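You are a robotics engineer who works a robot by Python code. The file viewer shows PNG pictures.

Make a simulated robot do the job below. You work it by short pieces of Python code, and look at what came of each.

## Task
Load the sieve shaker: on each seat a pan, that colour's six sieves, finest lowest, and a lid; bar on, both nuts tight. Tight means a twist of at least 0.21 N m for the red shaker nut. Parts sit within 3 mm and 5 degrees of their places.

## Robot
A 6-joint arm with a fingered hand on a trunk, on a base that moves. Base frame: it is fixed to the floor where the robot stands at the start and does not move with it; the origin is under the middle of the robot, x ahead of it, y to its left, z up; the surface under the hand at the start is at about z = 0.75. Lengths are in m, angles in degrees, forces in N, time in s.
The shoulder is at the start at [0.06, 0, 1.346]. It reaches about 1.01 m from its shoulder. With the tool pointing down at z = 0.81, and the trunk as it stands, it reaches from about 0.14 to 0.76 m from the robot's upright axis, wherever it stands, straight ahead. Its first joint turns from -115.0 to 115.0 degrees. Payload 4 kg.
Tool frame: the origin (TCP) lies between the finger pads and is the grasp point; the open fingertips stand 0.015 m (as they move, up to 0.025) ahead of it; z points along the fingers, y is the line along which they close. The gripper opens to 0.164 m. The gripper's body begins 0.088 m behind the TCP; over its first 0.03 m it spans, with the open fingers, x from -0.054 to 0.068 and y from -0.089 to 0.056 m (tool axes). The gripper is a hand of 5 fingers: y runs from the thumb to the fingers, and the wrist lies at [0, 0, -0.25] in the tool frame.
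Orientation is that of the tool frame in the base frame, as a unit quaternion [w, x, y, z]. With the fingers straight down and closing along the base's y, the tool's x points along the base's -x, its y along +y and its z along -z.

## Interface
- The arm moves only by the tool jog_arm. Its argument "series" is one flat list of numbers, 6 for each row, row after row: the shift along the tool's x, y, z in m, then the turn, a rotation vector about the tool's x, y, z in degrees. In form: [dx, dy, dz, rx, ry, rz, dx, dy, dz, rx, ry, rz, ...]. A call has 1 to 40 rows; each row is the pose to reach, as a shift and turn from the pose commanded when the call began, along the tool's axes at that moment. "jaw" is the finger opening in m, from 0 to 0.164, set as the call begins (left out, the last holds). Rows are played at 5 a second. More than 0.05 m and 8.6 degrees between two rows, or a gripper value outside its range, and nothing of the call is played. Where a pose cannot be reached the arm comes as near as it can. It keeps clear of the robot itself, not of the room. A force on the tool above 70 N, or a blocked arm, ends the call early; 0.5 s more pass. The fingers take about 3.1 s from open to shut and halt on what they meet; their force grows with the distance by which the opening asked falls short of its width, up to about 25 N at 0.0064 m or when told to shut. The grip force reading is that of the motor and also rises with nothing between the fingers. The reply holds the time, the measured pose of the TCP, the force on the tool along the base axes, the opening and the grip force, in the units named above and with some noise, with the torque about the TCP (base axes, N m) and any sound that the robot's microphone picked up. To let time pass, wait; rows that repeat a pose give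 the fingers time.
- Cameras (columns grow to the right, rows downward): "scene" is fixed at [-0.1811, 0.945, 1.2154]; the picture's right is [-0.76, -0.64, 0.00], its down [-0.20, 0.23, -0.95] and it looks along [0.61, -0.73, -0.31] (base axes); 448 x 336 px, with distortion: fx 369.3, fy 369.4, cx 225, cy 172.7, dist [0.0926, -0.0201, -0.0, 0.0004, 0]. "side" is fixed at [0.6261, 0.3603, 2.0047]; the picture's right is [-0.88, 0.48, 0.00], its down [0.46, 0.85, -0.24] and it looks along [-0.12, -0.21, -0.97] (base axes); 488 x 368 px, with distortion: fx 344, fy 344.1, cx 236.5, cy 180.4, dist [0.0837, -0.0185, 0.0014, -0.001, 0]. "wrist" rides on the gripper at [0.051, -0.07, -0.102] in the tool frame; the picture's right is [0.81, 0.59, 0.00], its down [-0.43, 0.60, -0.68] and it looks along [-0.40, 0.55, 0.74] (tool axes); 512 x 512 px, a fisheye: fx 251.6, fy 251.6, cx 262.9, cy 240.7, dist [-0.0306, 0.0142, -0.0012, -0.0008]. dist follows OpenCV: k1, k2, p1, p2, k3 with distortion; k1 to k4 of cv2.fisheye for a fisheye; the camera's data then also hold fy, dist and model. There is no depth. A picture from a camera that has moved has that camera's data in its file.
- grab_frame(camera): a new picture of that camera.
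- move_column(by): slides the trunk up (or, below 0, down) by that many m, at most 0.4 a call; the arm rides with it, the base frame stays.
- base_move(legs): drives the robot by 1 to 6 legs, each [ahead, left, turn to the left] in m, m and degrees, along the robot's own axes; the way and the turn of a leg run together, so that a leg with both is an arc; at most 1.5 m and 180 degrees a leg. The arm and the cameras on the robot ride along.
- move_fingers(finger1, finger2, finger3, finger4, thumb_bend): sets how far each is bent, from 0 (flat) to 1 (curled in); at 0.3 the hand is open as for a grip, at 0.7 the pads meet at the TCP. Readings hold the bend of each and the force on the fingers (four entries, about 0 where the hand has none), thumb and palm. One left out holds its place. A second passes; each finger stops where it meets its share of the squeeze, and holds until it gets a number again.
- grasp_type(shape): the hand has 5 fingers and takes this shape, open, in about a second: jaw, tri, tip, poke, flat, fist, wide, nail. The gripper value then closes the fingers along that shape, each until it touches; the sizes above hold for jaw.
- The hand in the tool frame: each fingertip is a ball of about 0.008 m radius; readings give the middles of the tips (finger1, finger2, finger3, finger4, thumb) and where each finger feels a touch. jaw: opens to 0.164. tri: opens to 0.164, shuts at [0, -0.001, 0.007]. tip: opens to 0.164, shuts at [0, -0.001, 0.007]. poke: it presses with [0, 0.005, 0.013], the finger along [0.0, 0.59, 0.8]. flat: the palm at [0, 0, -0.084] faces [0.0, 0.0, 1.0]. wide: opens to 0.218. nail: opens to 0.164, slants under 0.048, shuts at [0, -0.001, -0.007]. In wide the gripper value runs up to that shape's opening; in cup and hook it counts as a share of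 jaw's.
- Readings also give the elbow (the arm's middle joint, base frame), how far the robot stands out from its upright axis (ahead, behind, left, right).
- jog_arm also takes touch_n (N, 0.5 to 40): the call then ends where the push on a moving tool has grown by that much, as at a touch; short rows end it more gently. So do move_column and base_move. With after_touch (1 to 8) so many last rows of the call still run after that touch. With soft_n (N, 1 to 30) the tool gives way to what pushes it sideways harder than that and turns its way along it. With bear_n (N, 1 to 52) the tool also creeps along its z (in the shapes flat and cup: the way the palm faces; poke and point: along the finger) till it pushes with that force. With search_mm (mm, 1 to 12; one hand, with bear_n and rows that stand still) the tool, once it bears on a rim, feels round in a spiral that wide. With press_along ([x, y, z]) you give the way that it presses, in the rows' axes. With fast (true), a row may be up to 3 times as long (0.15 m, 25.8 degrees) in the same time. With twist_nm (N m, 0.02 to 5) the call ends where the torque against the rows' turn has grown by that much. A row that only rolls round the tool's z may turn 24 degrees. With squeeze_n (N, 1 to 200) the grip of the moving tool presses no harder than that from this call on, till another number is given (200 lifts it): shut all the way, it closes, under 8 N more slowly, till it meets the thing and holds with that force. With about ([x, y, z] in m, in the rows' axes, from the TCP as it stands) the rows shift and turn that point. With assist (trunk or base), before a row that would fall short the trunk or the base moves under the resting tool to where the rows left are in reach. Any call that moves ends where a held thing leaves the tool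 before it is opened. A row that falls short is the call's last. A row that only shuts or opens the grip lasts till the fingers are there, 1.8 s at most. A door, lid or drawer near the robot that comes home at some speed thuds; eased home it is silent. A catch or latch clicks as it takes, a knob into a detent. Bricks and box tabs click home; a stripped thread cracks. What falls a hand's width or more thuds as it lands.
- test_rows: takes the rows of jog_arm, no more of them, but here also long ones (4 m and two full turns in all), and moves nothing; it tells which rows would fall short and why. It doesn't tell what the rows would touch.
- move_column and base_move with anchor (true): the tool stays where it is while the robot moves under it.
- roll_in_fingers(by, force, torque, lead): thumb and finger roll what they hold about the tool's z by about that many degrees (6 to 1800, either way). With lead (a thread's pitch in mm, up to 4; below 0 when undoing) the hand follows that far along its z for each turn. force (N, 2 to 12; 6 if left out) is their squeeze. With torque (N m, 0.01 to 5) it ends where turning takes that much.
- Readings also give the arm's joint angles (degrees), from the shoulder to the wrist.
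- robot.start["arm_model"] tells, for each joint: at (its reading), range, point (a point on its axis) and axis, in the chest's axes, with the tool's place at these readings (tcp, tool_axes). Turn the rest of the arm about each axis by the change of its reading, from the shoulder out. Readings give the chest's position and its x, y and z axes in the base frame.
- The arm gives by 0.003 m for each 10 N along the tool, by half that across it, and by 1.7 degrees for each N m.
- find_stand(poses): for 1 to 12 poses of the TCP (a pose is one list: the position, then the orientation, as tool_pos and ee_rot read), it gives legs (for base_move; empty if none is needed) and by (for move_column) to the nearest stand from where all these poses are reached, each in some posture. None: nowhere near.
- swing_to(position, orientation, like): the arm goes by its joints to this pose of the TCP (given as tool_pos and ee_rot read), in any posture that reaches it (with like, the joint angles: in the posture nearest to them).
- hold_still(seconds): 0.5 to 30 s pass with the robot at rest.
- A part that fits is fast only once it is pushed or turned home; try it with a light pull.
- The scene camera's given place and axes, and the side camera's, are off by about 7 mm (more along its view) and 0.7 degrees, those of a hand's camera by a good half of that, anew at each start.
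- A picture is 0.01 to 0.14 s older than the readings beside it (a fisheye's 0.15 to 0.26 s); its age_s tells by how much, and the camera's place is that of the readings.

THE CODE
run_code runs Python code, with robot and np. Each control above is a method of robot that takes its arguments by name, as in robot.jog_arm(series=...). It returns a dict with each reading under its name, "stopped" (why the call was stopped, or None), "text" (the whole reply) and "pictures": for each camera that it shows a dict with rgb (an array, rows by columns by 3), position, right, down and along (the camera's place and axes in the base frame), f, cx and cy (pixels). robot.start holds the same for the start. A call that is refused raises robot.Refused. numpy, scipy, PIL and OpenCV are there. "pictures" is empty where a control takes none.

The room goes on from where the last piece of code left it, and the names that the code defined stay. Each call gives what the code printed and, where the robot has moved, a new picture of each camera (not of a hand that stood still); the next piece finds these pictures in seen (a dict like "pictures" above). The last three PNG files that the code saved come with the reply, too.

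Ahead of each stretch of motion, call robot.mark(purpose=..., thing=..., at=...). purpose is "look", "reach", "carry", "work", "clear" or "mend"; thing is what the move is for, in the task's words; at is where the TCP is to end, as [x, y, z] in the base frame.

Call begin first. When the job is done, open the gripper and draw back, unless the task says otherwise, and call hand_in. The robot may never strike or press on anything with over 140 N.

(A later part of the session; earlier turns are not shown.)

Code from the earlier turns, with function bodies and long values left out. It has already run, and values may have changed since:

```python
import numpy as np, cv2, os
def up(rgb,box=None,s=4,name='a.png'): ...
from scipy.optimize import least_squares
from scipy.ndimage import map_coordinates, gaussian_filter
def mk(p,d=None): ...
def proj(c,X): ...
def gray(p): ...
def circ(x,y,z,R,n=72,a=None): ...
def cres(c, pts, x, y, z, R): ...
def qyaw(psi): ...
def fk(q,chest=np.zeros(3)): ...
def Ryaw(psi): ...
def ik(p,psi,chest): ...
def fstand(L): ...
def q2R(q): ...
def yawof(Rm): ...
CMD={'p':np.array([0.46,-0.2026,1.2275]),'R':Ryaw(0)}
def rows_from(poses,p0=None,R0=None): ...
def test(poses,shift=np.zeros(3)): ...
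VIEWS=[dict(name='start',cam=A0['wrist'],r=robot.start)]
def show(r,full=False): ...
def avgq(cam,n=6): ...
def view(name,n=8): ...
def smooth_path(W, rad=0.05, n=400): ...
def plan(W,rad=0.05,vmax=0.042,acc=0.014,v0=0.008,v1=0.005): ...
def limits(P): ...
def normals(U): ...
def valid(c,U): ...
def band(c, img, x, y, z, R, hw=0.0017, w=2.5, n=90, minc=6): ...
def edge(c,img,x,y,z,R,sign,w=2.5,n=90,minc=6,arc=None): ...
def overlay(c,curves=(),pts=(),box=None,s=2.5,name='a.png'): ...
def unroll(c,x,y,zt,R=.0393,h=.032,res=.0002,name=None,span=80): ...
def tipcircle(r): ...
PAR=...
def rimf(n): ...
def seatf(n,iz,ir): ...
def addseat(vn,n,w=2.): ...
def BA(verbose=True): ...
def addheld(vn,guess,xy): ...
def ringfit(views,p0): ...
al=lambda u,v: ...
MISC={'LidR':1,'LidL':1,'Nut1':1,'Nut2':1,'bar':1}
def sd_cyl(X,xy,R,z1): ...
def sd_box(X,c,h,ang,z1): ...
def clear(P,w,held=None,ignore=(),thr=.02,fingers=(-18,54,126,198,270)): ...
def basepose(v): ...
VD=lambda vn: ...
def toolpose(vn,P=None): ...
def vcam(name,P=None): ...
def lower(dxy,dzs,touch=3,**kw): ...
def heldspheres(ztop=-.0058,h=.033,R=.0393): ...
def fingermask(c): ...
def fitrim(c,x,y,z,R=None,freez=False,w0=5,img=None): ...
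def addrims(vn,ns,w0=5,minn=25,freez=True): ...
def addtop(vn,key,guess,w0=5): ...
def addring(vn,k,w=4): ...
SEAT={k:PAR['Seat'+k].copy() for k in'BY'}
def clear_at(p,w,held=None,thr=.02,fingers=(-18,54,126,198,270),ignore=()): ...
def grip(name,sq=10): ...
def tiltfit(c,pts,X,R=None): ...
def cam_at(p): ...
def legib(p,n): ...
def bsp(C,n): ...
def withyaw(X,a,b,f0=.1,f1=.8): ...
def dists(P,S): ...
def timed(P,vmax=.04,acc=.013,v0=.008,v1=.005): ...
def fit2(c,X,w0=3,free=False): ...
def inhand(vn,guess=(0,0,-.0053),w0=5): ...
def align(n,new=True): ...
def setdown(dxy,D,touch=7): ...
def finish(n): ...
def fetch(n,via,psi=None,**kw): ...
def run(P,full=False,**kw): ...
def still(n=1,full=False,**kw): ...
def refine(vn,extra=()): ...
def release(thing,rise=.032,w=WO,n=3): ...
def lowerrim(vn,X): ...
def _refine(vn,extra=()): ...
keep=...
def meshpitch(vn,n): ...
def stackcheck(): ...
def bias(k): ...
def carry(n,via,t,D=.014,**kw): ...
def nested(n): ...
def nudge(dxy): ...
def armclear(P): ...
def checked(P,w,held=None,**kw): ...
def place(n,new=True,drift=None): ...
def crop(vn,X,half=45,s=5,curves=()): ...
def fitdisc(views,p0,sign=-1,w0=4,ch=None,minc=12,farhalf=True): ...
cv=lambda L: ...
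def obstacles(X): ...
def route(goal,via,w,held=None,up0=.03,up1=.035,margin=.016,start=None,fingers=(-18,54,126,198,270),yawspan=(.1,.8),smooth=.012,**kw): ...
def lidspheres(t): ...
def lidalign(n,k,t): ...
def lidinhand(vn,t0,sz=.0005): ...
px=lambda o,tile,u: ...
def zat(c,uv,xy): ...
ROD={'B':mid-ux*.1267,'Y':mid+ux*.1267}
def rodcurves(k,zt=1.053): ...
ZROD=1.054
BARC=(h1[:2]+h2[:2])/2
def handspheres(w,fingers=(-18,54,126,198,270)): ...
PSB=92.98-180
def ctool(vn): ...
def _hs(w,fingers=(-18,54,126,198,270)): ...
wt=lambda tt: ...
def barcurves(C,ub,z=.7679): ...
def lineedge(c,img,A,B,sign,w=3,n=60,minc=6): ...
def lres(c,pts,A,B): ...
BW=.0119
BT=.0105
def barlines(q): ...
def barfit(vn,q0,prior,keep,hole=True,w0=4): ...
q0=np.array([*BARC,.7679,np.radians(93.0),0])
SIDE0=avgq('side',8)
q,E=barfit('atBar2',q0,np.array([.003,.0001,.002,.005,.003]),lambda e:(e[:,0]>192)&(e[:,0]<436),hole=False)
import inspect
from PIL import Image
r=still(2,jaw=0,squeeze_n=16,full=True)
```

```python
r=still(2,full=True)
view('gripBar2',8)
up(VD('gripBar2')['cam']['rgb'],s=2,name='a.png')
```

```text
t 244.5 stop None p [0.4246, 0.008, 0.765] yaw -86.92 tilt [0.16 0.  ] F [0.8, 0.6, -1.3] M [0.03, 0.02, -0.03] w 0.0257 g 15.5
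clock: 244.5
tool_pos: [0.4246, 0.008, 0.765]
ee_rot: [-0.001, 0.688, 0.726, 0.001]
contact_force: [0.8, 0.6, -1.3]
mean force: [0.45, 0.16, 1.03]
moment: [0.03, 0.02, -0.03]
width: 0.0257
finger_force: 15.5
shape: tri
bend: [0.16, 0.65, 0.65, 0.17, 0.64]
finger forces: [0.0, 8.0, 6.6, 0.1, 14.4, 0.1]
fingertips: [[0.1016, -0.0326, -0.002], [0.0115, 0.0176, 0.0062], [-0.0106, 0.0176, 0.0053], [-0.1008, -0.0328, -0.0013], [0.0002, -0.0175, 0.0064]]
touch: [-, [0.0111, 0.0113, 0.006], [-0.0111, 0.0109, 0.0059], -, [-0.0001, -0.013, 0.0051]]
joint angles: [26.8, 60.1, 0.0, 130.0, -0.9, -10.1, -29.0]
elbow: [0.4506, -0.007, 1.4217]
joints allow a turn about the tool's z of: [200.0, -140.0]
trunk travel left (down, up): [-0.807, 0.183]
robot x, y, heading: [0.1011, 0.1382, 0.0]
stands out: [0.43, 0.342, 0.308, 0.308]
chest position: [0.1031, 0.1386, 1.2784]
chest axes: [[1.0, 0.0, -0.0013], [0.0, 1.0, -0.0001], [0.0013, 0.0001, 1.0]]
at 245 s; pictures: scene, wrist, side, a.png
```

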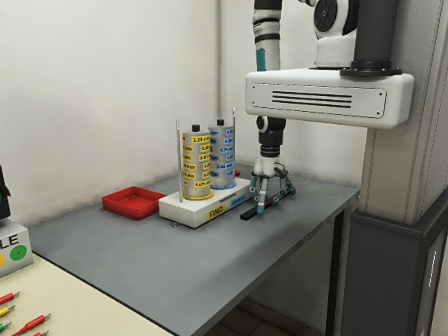

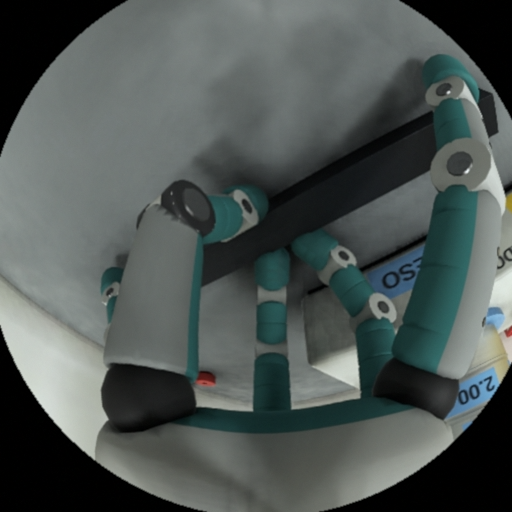

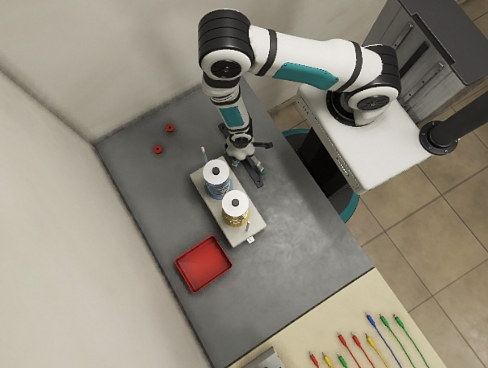

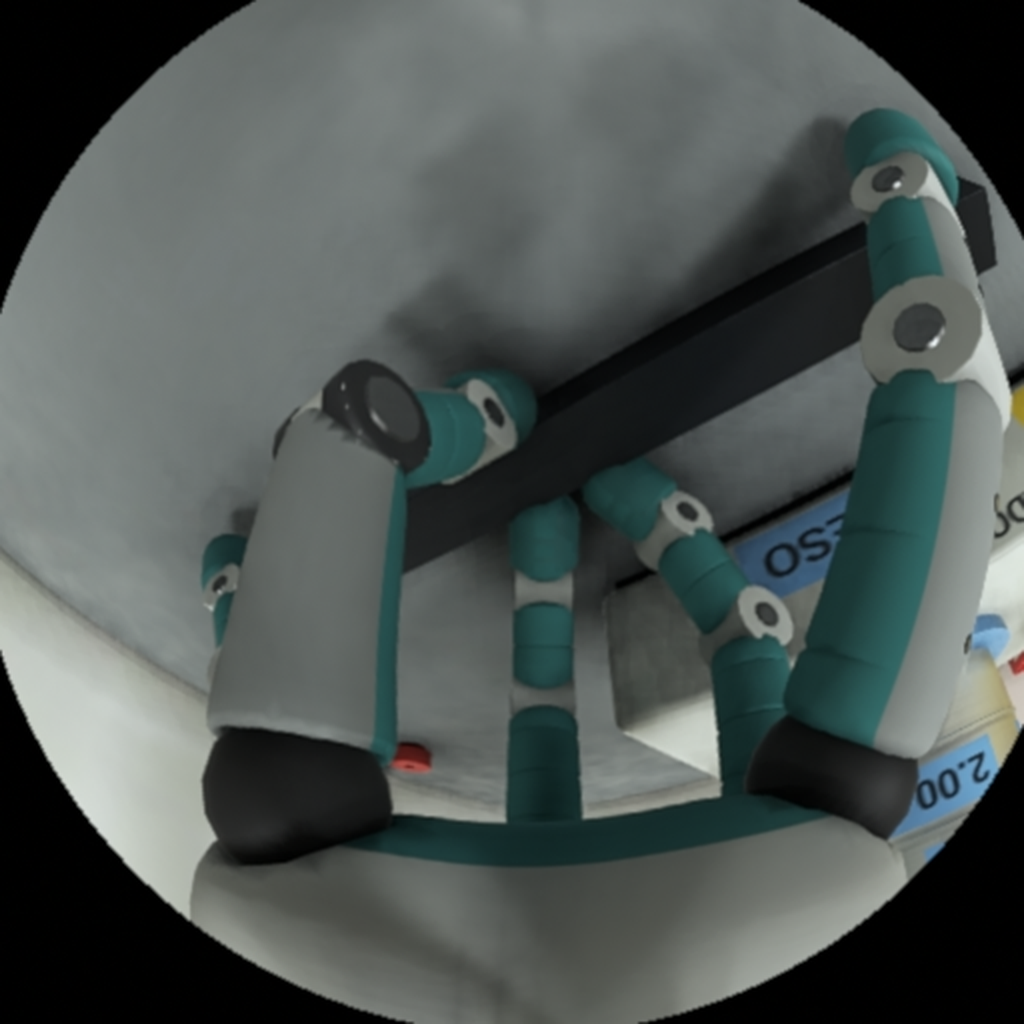

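```python
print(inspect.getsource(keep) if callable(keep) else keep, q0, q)
qa=np.array([*BARC,.7679,np.radians(93),0])
kp=lambda e:(e[:,0]>200)&(e[:,0]<432)
for vn in ['atBar2','gripBar','gripBar2']:
    qq,E=barfit(vn,qa,np.array([.003,.0003,.002,.02,.002]),kp,hole=False)
c=vcam('gripBar2')
g=dict(c); g['rgb']=(255*(c['f32']/255)**.5).clip(0,255).astype(np.uint8)
ub=np.array([np.cos(qq[3]),np.sin(qq[3])])
nb=np.array([ub[1],-ub[0]])
endl=[np.array([[*(qq[:2]+ub*.145+nb*t),qq[2]] for t in np.linspace(-.0119,.0119,7)])]
overlay(g,barcurves(qq[:2],ub,qq[2])+endl,box=(392,50,512,170),s=8,name='a.png')
S1=avgq('side',16)
print(type(SIDE0))
A=SIDE0['rgb'] if isinstance(SIDE0,dict) else SIDE0
box=(205,110,285,200)
ims=[np.array(Image.fromarray(x).crop(box).resize((560,630),Image.LANCZOS)) for x in (A,S1['rgb'])]
Image.fromarray(np.hstack(ims)).save('b.png')
```

```text
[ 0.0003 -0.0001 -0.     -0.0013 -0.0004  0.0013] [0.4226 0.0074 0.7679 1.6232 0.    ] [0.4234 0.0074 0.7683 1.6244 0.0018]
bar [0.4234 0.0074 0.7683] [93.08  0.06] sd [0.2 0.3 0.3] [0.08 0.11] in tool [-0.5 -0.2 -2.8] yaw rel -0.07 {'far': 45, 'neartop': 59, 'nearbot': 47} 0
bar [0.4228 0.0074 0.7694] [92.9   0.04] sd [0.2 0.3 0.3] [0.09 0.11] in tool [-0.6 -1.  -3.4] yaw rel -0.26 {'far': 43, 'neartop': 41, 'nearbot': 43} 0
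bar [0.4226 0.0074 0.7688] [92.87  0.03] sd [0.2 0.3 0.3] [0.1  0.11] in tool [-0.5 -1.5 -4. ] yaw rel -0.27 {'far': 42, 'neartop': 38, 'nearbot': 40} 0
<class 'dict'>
at 245 s; pictures: a.png, b.png
```

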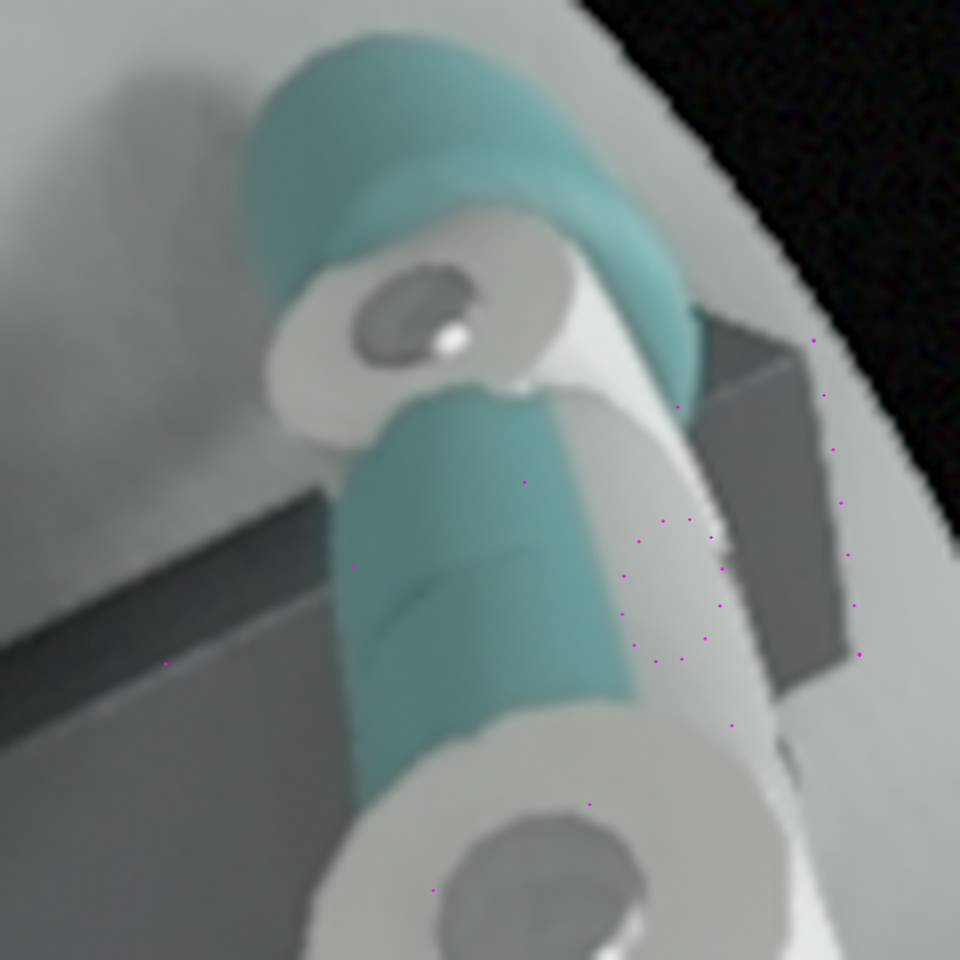

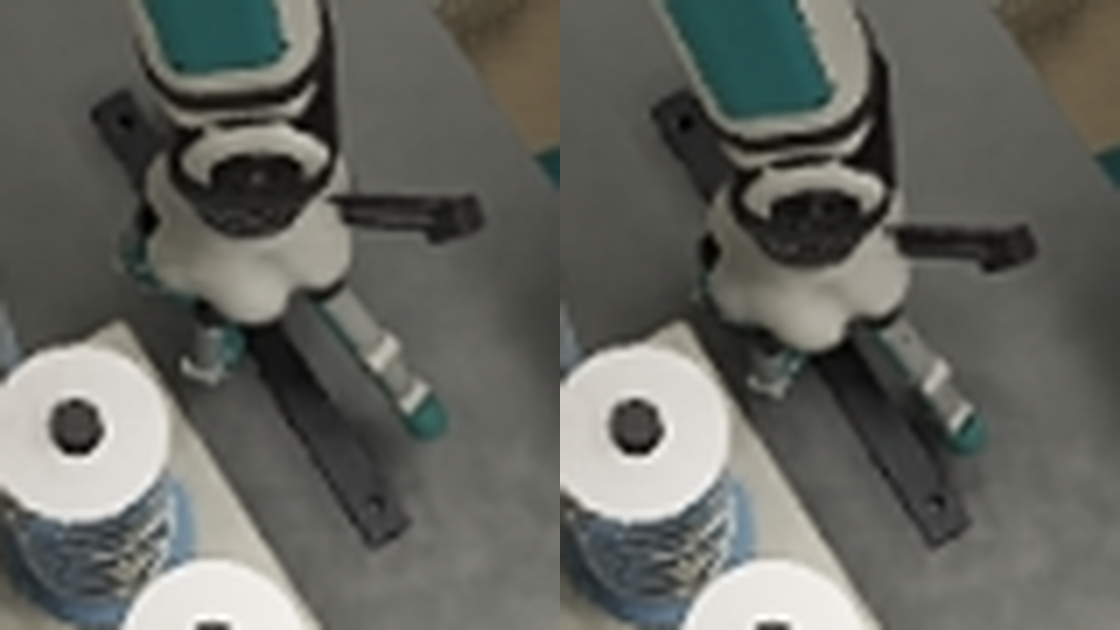

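```python
ims=[]
ub=np.array([np.cos(np.radians(93)),np.sin(np.radians(93))]); nb=np.array([ub[1],-ub[0]])
good=[]
for v in VIEWS:
    c=vcam(v['name'])
    for sgn in (1,-1):
        X=np.r_[BARC+ub*.135*sgn,.7679]; u=proj(c,X)
        if valid(c,u).all() and (X-c['C'])@c['R'][:,2]>0:
            m=fingermask(c); d=np.linalg.norm(X-c['C'])
            if not m[int(u[0,1]),int(u[0,0])] and d<.24: good.append((v['name'],sgn,round(d,3),u[0].round()))
print(good)
for vn,sgn,d,u in good[-12:]:
    c=vcam(vn); g=dict(c); g['rgb']=(255*(c['f32']/255)**.5).clip(0,255).astype(np.uint8)
    endl=[np.array([[*(BARC+sgn*ub*.145+nb*t),.7679] for t in np.linspace(-.0119,.0119,7)])]
    im=crop(g,np.r_[BARC+ub*.135*sgn,.7679],half=32,s=5,curves=barcurves(BARC,ub)+endl); cv2.putText(im,'%s %d'%(vn,sgn),(3,14),0,.5,(255,255,0),1); ims.append(im)
while len(ims)%4: ims.append(ims[0]*0)
Image.fromarray(np.vstack([np.hstack(ims[i:i+4]) for i in range(0,len(ims),4)])).save('a.png')
```

```text
[('hoverPanR', -1, np.float64(0.188), array([291.,  14.])), ('hoverSeatB', 1, np.float64(0.224), array([396.,  47.])), ('setPanB', 1, np.float64(0.208), array([408.,  48.])), ('relPanB', 1, np.float64(0.236), array([389.,  48.])), ('hoverSeatY', 1, np.float64(0.207), array([185.,  10.])), ('setPanY', 1, np.float64(0.198), array([178.,   7.])), ('relPanY', 1, np.float64(0.222), array([189.,  13.])), ('passFront', 1, np.float64(0.199), array([304., 131.])), ('hovY_b', 1, np.float64(0.232), array([194.,  12.])), ('hovB_d', 1, np.float64(0.239), array([353.,  17.])), ('setB_d', 1, np.float64(0.227), array([360.,  16.])), ('gripB_c', 1, np.float64(0.22), array([240., 305.])), ('gripY_a', -1, np.float64(0.233), array([313., 313.])), ('overBar', -1, np.float64(0.237), array([150., 274.])), ('atBar', -1, np.float64(0.222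), array([136., 302.])), ('atBar2', -1, np.float64(0.219), array([135., 306.])), ('gripBar', -1, np.float64(0.22), array([135., 306.])), ('gripBar2', 1, np.float64(0.15), array([484., 117.])), ('gripBar2', -1, np.float64(0.219), array([134., 307.]))]
at 245 s; pictures: t.png, a.png
```

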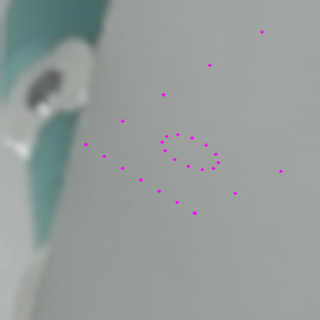

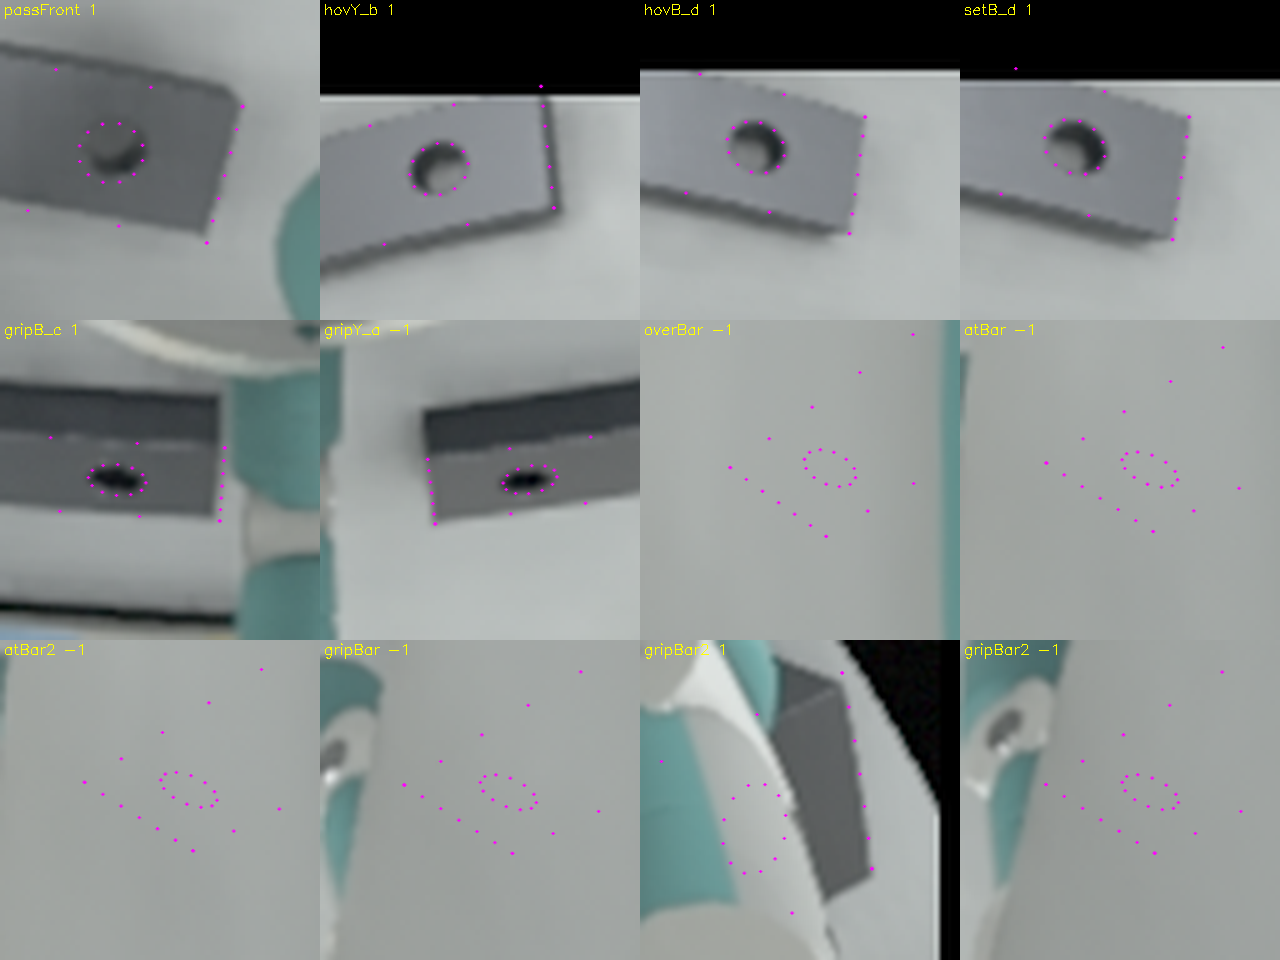

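```python
BL=.1448
def barlines2(q):
    L=barlines(q); u=np.array([np.cos(q[3]),np.sin(q[3]),q[4]]); n=np.array([u[1],-u[0],0]); C=np.array(q[:3])
    L['end']=(C+u*BL-n*.010,C+u*BL+n*.010)
    L['far2']=(C+n*BW+u*.134,C+n*BW+u*.1425); L['neartop2']=(C-n*BW+u*.134,C-n*BW+u*.142)
    L['endv']=(C+u*BL-n*BW-[0,0,.001],C+u*BL-n*BW-[0,0,.008])
    return L
def barfit2(vn,q0,prior,w0=3,use=('far','neartop','nearbot','end','far2','endv'),keep=lambda e:(e[:,0]>205)&(e[:,0]<428)):
    c=vcam(vn); c['mask']=fingermask(c); img=gaussian_filter(gray(c),.5); q=np.array(q0,float)
    for w in(w0,2,1.3):
        Ls=barlines2(q); E={}
        for k in use:
            long=k in('far','neartop','nearbot'); cc=c
            if not long: cc=dict(c); cc['mask']=np.zeros_like(c['mask'])
            e=lineedge(cc,img,*Ls[k],0,w=w if 'neartop' not in k else min(w,2),n=120 if long else 14 if k=='end' else 6,minc=3 if 'neartop' in k else 6)
            E[k]=e[keep(e)] if long else e
        def f(q):
            Ls=barlines2(q); r=np.concatenate([lres(c,E[k],*Ls[k])/.5 for k in use if len(E[k])])
            return np.r_[np.sign(r)*np.sqrt(np.log1p(r*r)),(q-q0)/prior]
        s=least_squares(f,q,x_scale=[1e-3]*3+[.01]*2); q=s.x
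    sd=np.sqrt(np.diag(np.linalg.inv(s.jac.T@s.jac))); p,Rm=toolpose(vn); Ls=barlines2(q)
    print('bar',q[:3].round(4),np.degrees(q[3:]).round(2),'sd',(sd[:3]*1e3).round(1),np.degrees(sd[3:]).round(2),'in tool',((Rm.T@(q[:3]-p))*1e3).round(1),'yaw rel %.2f'%(np.degrees(q[3])-180-yawof(Rm)),{k:(len(e),round(float(np.median(lres(c,e,*Ls[k]))),2) if len(e) else None) for k,e in E.items()})
    return q,list(E.values())
qg,E=barfit2('gripBar2',qq,np.array([.003,.003,.002,.02,.004]))
qg2,E=barfit2('gripBar2',qq,np.array([.003,.003,.002,.02,.0005]))
c=vcam('gripBar2'); g=dict(c); g['rgb']=(255*(c['f32']/255)**.5).clip(0,255).astype(np.uint8)
overlay(g,[np.linspace(*l,12) for l in barlines2(qg).values()],E,box=(190,60,512,310),s=3.5,name='a.png')
print(toolpose('gripBar2')[0], CMD['p'])
```

```text
bar [0.4227 0.0066 0.7687] [92.94  0.09] sd [0.2 0.5 0.3] [0.15 0.19] in tool [-1.4 -1.4 -3.9] yaw rel -0.21 {'far': (38, -0.01), 'neartop': (36, 0.39), 'nearbot': (40, -0.2), 'end': (3, 0.01), 'far2': (4, -0.14), 'endv': (0, None)}
bar [0.4227 0.0067 0.7687] [92.89  0.03] sd [0.2 0.4 0.3] [0.06 0.03] in tool [-1.3 -1.4 -3.9] yaw rel -0.25 {'far': (38, -0.01), 'neartop': (36, 0.42), 'nearbot': (40, -0.21), 'end': (3, 0.01), 'far2': (4, -0.12), 'endv': (0, None)}
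[0.424  0.008  0.7648] [0.4239 0.008  0.766 ]
at 245 s; pictures: a.png
```

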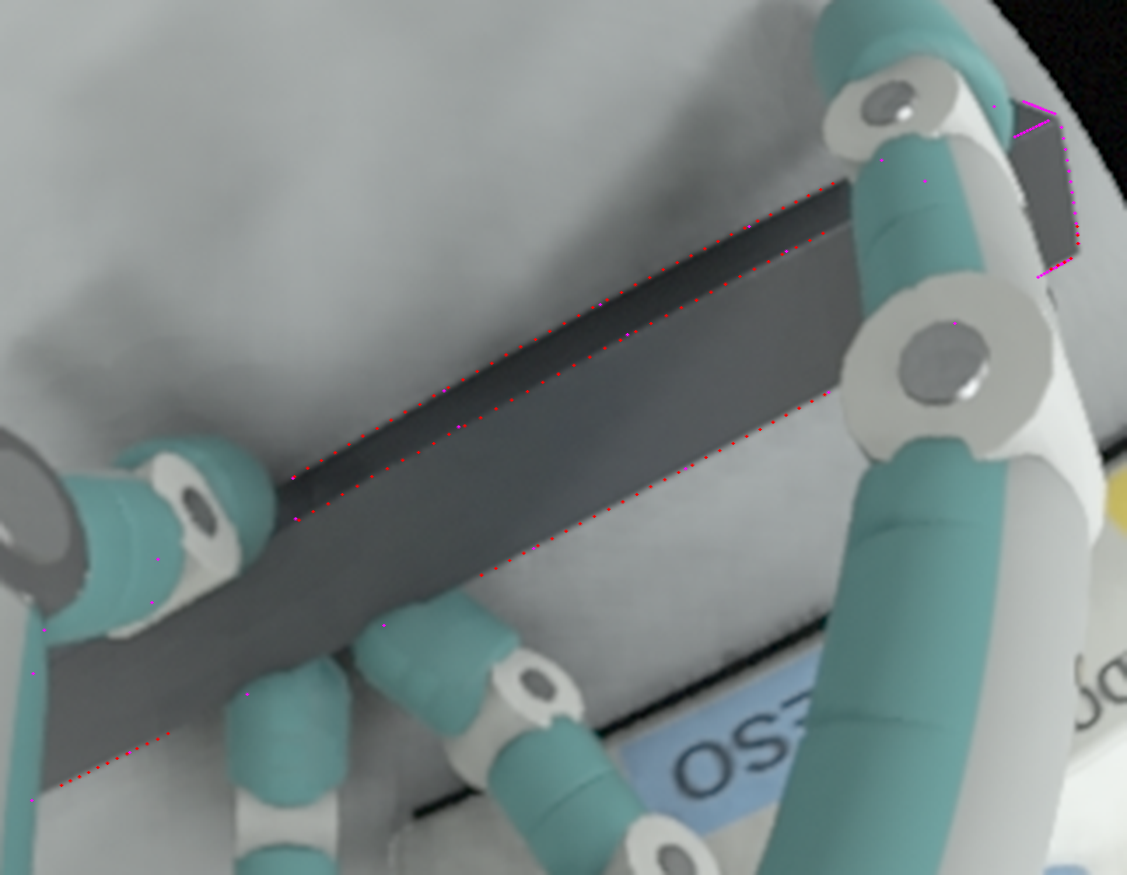

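```python
MISC.pop('bar',None)
OFFB=np.array([-.0013,-.0014,-.0039])
HB=np.array([[s+OFFB[0],t+OFFB[1],OFFB[2]+.00525,.0065] for s in np.linspace(-.141,.141,37) for t in(-.0065,.0065)])
HB2=np.array([[s+OFFB[0],OFFB[1],OFFB[2]+.00525,.0125] for s in np.repeat(np.linspace(-.136,.136,25),2)])
RM=(np.array(ROD['B'])+np.array(ROD['Y']))/2; dv=np.array(ROD['Y'])-np.array(ROD['B']); AR=np.degrees(np.arctan2(dv[1],dv[0])); print(RM,AR,np.linalg.norm(dv),ZROD)
PSG=AR-180+.22
pg=np.r_[RM,0]-Ryaw(PSG)@np.r_[OFFB[:2],0]
G=[pg[0],pg[1],1.054+.009+.0066,PSG]; print(G)
P=route(G,[[.43,0.,.9],[.44,.0,1.03],[.49,.07,1.11]],.025,held=HB2,up0=.03,up1=.016,margin=.022,vmax=.036)
print(P.round(4))
checked(P,.025,HB,ok=('hand:table','hand:shaker'))
```

```text
[0.5505 0.1449] 92.95000000000002 0.2534000000000001 1.054
[np.float64(0.5518065771287234), np.float64(0.14630253966787563), 1.0695999999999999, np.float64(-86.82999999999998)]
route 0.45 m [[0.432, 0.018, 0.899], [0.447, 0.034, 1.011], [0.513, 0.104, 1.121]]
[[  0.4239   0.0081   0.7803 -87.02  ]
 [  0.4248   0.0092   0.8073 -87.02  ]
 [  0.4273   0.0122   0.8426 -87.0147]
 [  0.4306   0.0162   0.8779 -86.9979]
 [  0.4344   0.0206   0.9131 -86.9728]
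 [  0.4393   0.0261   0.948  -86.9426]
 [  0.4465   0.0339   0.982  -86.9106]
 [  0.4568   0.0448   1.0144 -86.8801]
 [  0.4701   0.0589   1.0443 -86.8544]
 [  0.486    0.0756   1.0715 -86.8366]
 [  0.5048   0.0955   1.0942 -86.83  ]
 [  0.524    0.1161   1.1038 -86.83  ]
 [  0.5411   0.1347   1.0969 -86.83  ]
 [  0.551    0.1454   1.0808 -86.83  ]
 [  0.5518   0.1463   1.0696 -86.83  ]]
rows 15 J4 130..145 J6 -9..42 J7 -30..-2 err 0.0001 {'hand:shaker': (10.5, 0.4), 'hand:table': (-6.5, 0.0), 'held:rodB': (7.8, 15.0), 'held:rodY': (7.8, 15.0), 'held:table': (1.2, 0.0)}
forearm 0.067
at 245 s; pictures: scene, wrist, side
```

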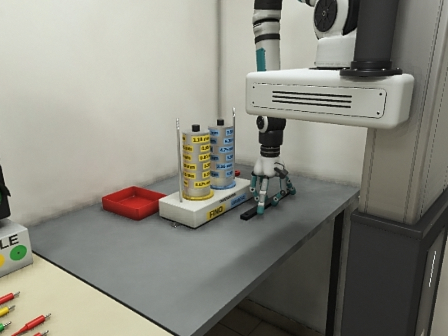

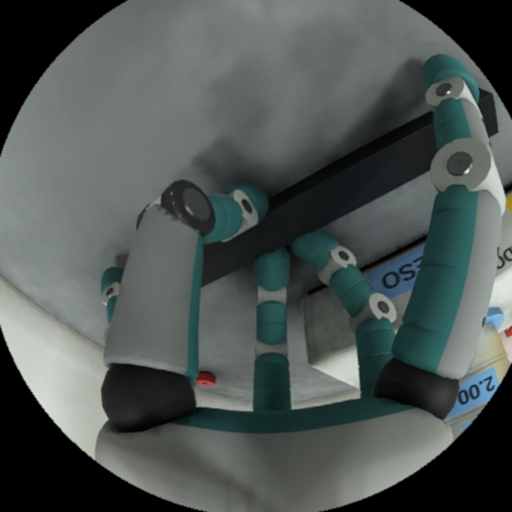

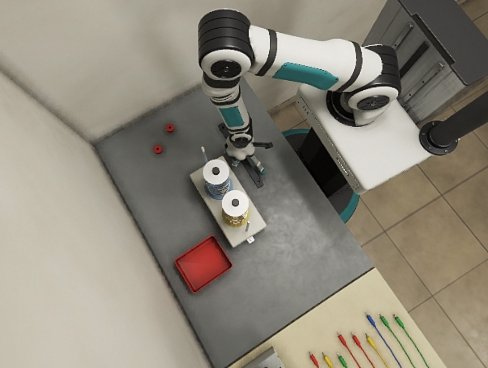

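```python
P2=np.vstack([[*CMD['p'][:2],CMD['p'][2]+.004,P[0,3]],P]); P2[1,2]=.7835; P2[2,2]=.809; P2[-1,2]+=.001; P2[-2,2]+=.001
robot.mark(purpose='carry',thing='bar',at=[float(G[0]),float(G[1]),1.032])
r=run(P2,full=True)
r=robot.grab_frame(camera='wrist')
view('hovBar',10)
up(VD('hovBar')['cam']['rgb'],s=2,name='a.png')
```

```text
t 248.8 stop None p [0.5506, 0.1472, 1.07] yaw -86.92 tilt [0. 0.] F [0.2, -0.4, -2.4] M [-0.02, -0.01, 0.0] w 0.0246 g 15.7
clock: 248.8
tool_pos: [0.5506, 0.1472, 1.07]
ee_rot: [0.0, 0.688, 0.726, 0.0]
contact_force: [0.2, -0.4, -2.4]
moment: [-0.02, -0.01, 0.0]
width: 0.0246
finger_force: 15.7
shape: tri
bend: [0.28, 0.65, 0.65, 0.27, 0.64]
finger forces: [0.1, 8.4, 7.9, 0.1, 16.3, 0.0]
fingertips: [[0.0893, -0.0289, 0.0049], [0.0116, 0.0159, 0.0056], [-0.01, 0.0156, 0.0053], [-0.0899, -0.0292, 0.0054], [0.0002, -0.0175, 0.0064]]
touch: [-, [0.011, 0.01, 0.0056], [-0.0106, 0.0115, 0.0065], -, [-0.0001, -0.0135, 0.006]]
joint angles: [-1.0, 11.9, 0.0, 130.4, 0.3, 37.7, -2.4]
elbow: [0.2716, 0.1412, 1.6139]
joints allow a turn about the tool's z of: [170.0, -170.0]
trunk travel left (down, up): [-0.807, 0.183]
robot x, y, heading: [0.1011, 0.1382, 0.0]
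stands out: [0.509, 0.342, 0.308, 0.308]
chest position: [0.102, 0.1406, 1.2779]
chest axes: [[1.0, 0.0, -0.0011], [0.0, 1.0, -0.0009], [0.0011, 0.0009, 1.0]]
   off aim mm [-1.2  0.9 -0.6]
at 249 s; pictures: scene, wrist, side, a.png
```

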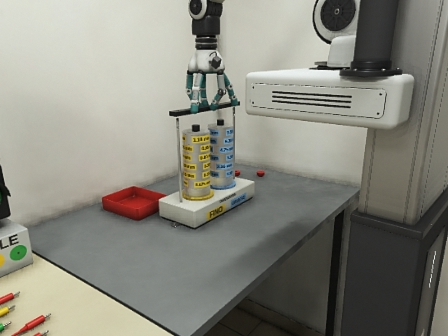

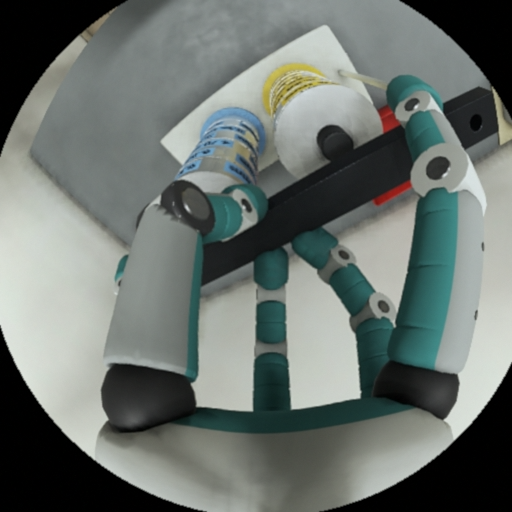

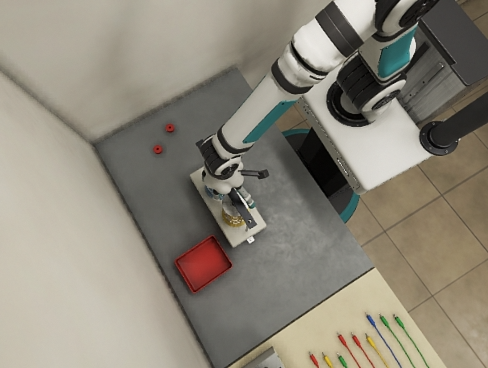

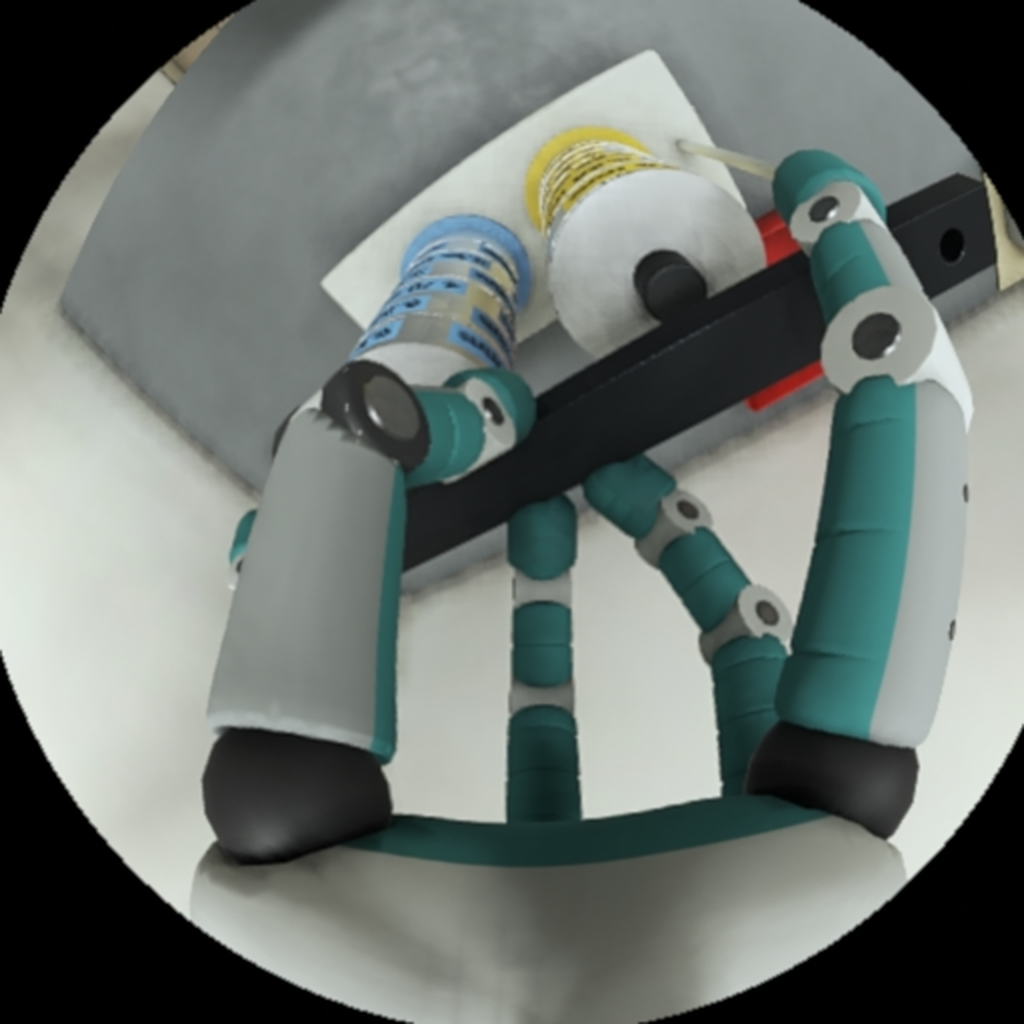

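```python
cmdp=CMD['p'].copy()
refine('hovBar'); p,Rm=toolpose('hovBar'); print(p,yawof(Rm),cmdp)
q0=np.r_[p+Rm@OFFB,np.radians(yawof(Rm)+180-.22),0]
kp2=lambda e:(e[:,0]>205)&((e[:,0]<398)|(e[:,0]>468))
qh,E=barfit('hovBar',q0,np.array([.003,.003,.002,.02,.01]),kp2,hole=True,w0=2.5)
qh2,E2=barfit2('hovBar',q0,np.array([.003,.003,.002,.02,.01]),keep=kp2,w0=2.5)
c=vcam('hovBar'); g=dict(c); g['rgb']=(255*(c['f32']/255)**.55).clip(0,255).astype(np.uint8)
ub=np.array([np.cos(qh[3]),np.sin(qh[3])])
rl=[np.array([[*ROD[k],z] for z in np.linspace(.817,1.054,30)]) for k in 'BY']
overlay(g,barcurves(qh[:2],ub,qh[2])+rl+[circ(*SEAT['Y'],1.0255,.01,16),circ(*SEAT['Y'],1.009,.039,40)],E,box=(240,10,512,240),s=4,name='a.png')
SC=mk(avgq('scene',16),PAR['scene']); SD=mk(avgq('side',16),PAR['side'])
cur=barcurves(qh[:2],ub,qh[2])+rodcurves('B')+rodcurves('Y')
overlay(SC,[],box=(160,90,250,140),s=11,name='b.png'); a=np.array(Image.open('b.png')); overlay(SC,cur,box=(160,90,250,140),s=11,name='b.png'); Image.fromarray(np.vstack([a,np.array(Image.open('b.png'))])).save('b.png')
overlay(SD,[],box=(225,195,270,245),s=12,name='c.png'); a=np.array(Image.open('c.png')); overlay(SD,cur,box=(225,195,270,245),s=12,name='c.png'); Image.fromarray(np.hstack([a,np.array(Image.open('c.png'))])).save('c.png')
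for qq in(qh,qh2):
    u=np.array([np.cos(qq[3]),np.sin(qq[3])]); print('holes-rods',((qq[:2]+u*.1268-ROD['Y'])*1e3).round(1),((qq[:2]-u*.1268-ROD['B'])*1e3).round(1))
```

```text
view hovBar [] [('B', 38), ('Y', 38)] [0.5 0.2 0.2] [ 0.02 -0.03  0.01]
[0.551  0.1474 1.0696] -86.83126768076521 [0.5513 0.1467 1.0704]
bar [0.549  0.1469 1.0733] [93.05  0.04] sd [0.2 0.4 0.3] [0.21 0.28] in tool [-0.4 -2.  -3.7] yaw rel -0.12 {'far': 45, 'neartop': 31, 'nearbot': 30} 30
bar [0.5491 0.1461 1.0732] [93.2   0.24] sd [0.3 0.7 0.3] [0.2  0.27] in tool [-1.2 -1.9 -3.6] yaw rel 0.03 {'far': (46, -0.0), 'neartop': (32, 0.13), 'nearbot': (29, -0.1), 'end': (1, -0.0), 'far2': (6, -0.0), 'endv': (0, None)}
holes-rods [-1.7  2.1] [-1.2  1.9]
holes-rods [-1.9  1.3] [-0.8  1.1]
at 249 s; pictures: a.png, b.png, c.png
```

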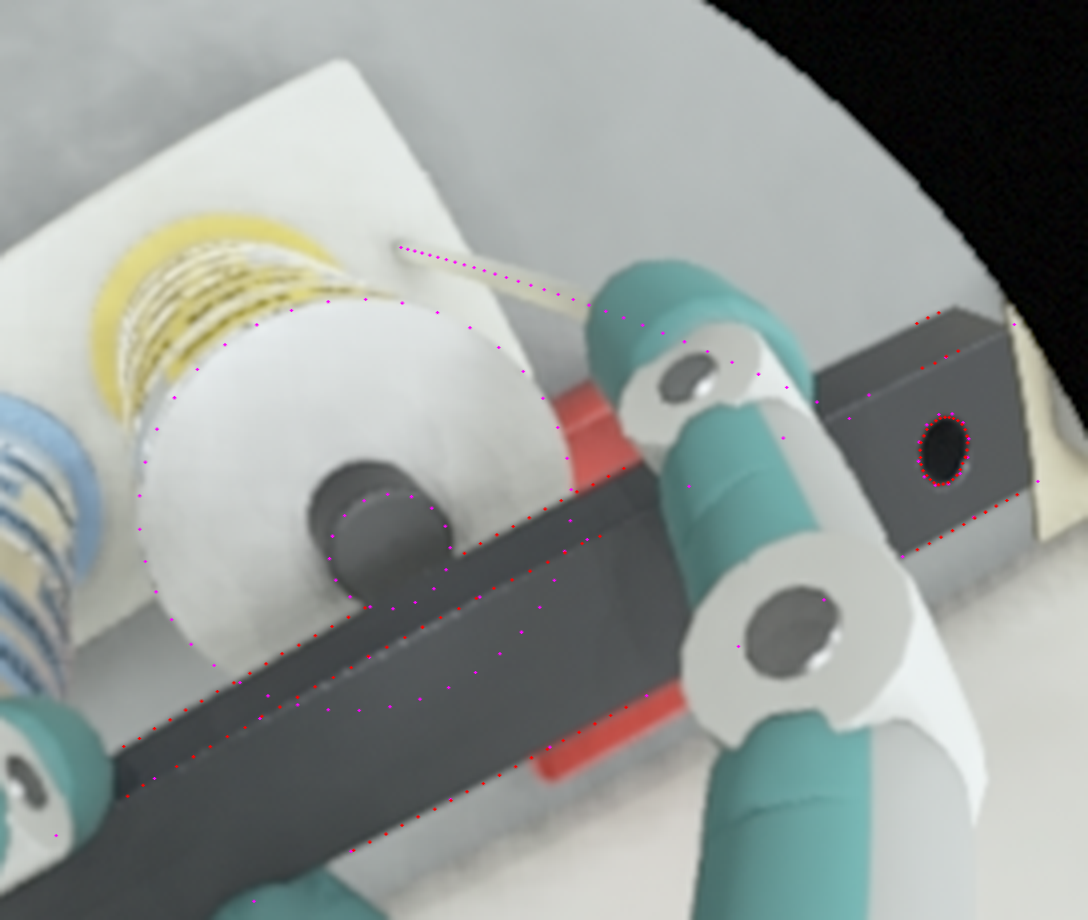

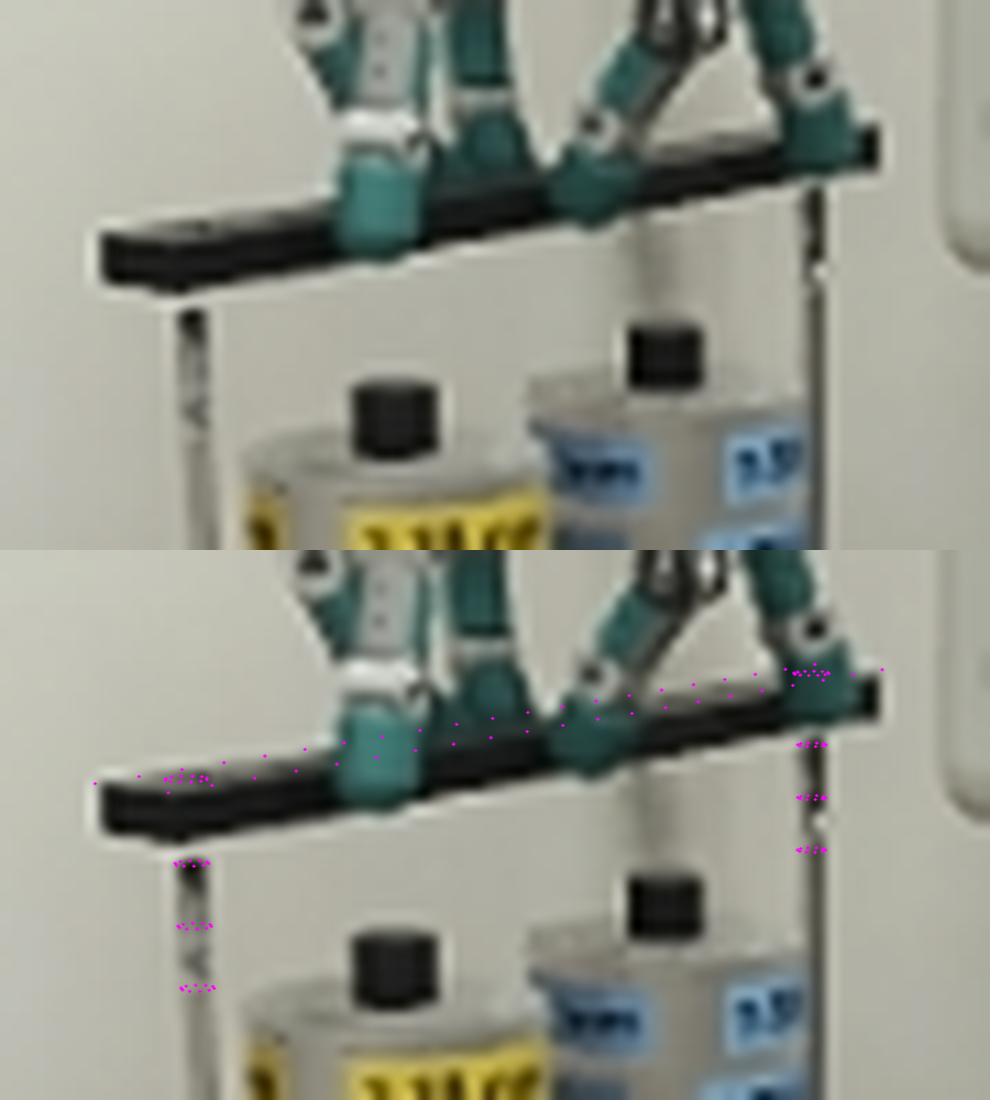

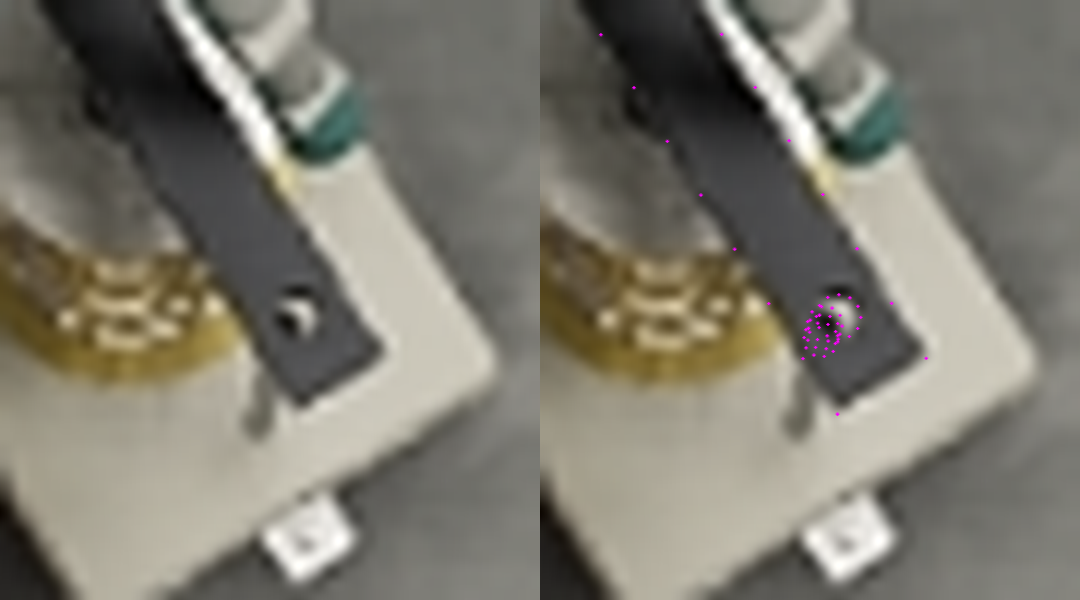

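```python
c1=mk(S1,PAR['side'])
def fit1(c,p,sign,w0=2,minc=8,arc=None,ch=None):
    p=np.array(p,float); img=gaussian_filter(gray(c) if ch is None else ch(c['f32']),.4)
    for w in(w0,1.3,1.):
        e=edge(c,img,*p,sign,w=w,n=80,minc=minc,arc=arc)
        s=least_squares(lambda q:cres(c,e,q[0],q[1],p[2],q[2]),p[[0,1,3]],loss='cauchy',f_scale=.3,x_scale=1e-3); p[[0,1,3]]=s.x
    return p,len(e),np.median(abs(s.fun)).round(2)
for k in'BY':
    print(k,'side lid',fit1(c1,[*SEAT[k],1.009,.039],-1),'knob',fit1(c1,[*SEAT[k],1.018,.0105],1),SEAT[k])
c=vcam('hovBar'); c['mask']=fingermask(c)
for vn in['hovBar','relLidL','hovLidR','relLidR']:
    try: print(vn); fitdisc([vn],[*SEAT['Y'],1.009,.039],-1,w0=3,farhalf=False,minc=15)
    except Exception as e: print(e)
c=vcam('hovBar'); c['mask']=fingermask(c); print(fit1(c,[*SEAT['Y'],1.009,.039],-1,w0=3,minc=15))
# bar in side camera
img=gaussian_filter(gray(SD),.4); q=qh.copy()
def L3(q):
    u=np.array([np.cos(q[3]),np.sin(q[3]),0]); n=np.array([u[1],-u[0],0]); C=np.array(q[:3]); d=np.array([0,0,BT])
    return {'far':(C+n*BW+u*.112-d,C+n*BW+u*.14-d),'near':(C-n*BW+u*.1,C-n*BW+u*.14),'end':(C+u*BL-n*.008-d,C+u*BL+n*.008-d)}
for w in(2,1.3):
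    E={k:lineedge(SD,img,*L3(q)[k],0,w=w,n=16,minc=10) for k in L3(q)}
    s=least_squares(lambda v:np.concatenate([lres(SD,E[k],*L3([v[0],v[1],q[2],q[3]])[k]) for k in E]),q[:2],x_scale=1e-3,loss='cauchy',f_scale=.3); q[:2]=s.x
print('side bar',q[:2],qh[:2],{k:np.median(lres(SD,E[k],*L3(q)[k])).round(2) for k in E})
overlay(c1,rodcurves('Y')+rodcurves('B')+[circ(*SEAT[k],1.009,.039,30) for k in'BY'],box=(190,138,270,240),s=9,name='a.png')
a=np.array(Image.open('a.png')); overlay(c1,[],box=(190,138,270,240),s=9,name='a.png'); Image.fromarray(np.hstack([a,np.array(Image.open('a.png'))])).save('a.png')
```

```text
B side lid (array([0.5527, 0.0892, 1.009 , 0.0394]), 74, np.float64(0.09)) knob (array([0.5526, 0.0891, 1.018 , 0.012 ]), 80, np.float64(0.11)) [0.5531 0.0887]
Y side lid (array([0.5477, 0.2006, 1.009 , 0.0394]), 72, np.float64(0.11)) knob (array([0.5475, 0.2008, 1.018 , 0.0113]), 80, np.float64(0.09)) [0.5477 0.2004]
hovBar
[  6.7061   1.0975 -13.0898   3.4237] [37] 0.11
relLidL
[ 29.643    2.0099 -47.9612  13.1514] [51] 0.09
hovLidR
[ 36.1945  57.5738 -58.7276  17.4468] [70] 0.08
relLidR
[ 2.2608  2.9603 -2.1581  0.8843] [47] 0.09
(array([0.5479, 0.2008, 1.009 , 0.0391]), 34, np.float64(0.08))
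side bar [0.5488 0.1462] [0.549  0.1469] {'far': np.float64(-0.01), 'near': np.float64(-0.01), 'end': np.float64(-0.01)}
at 249 s; pictures: a.png
```

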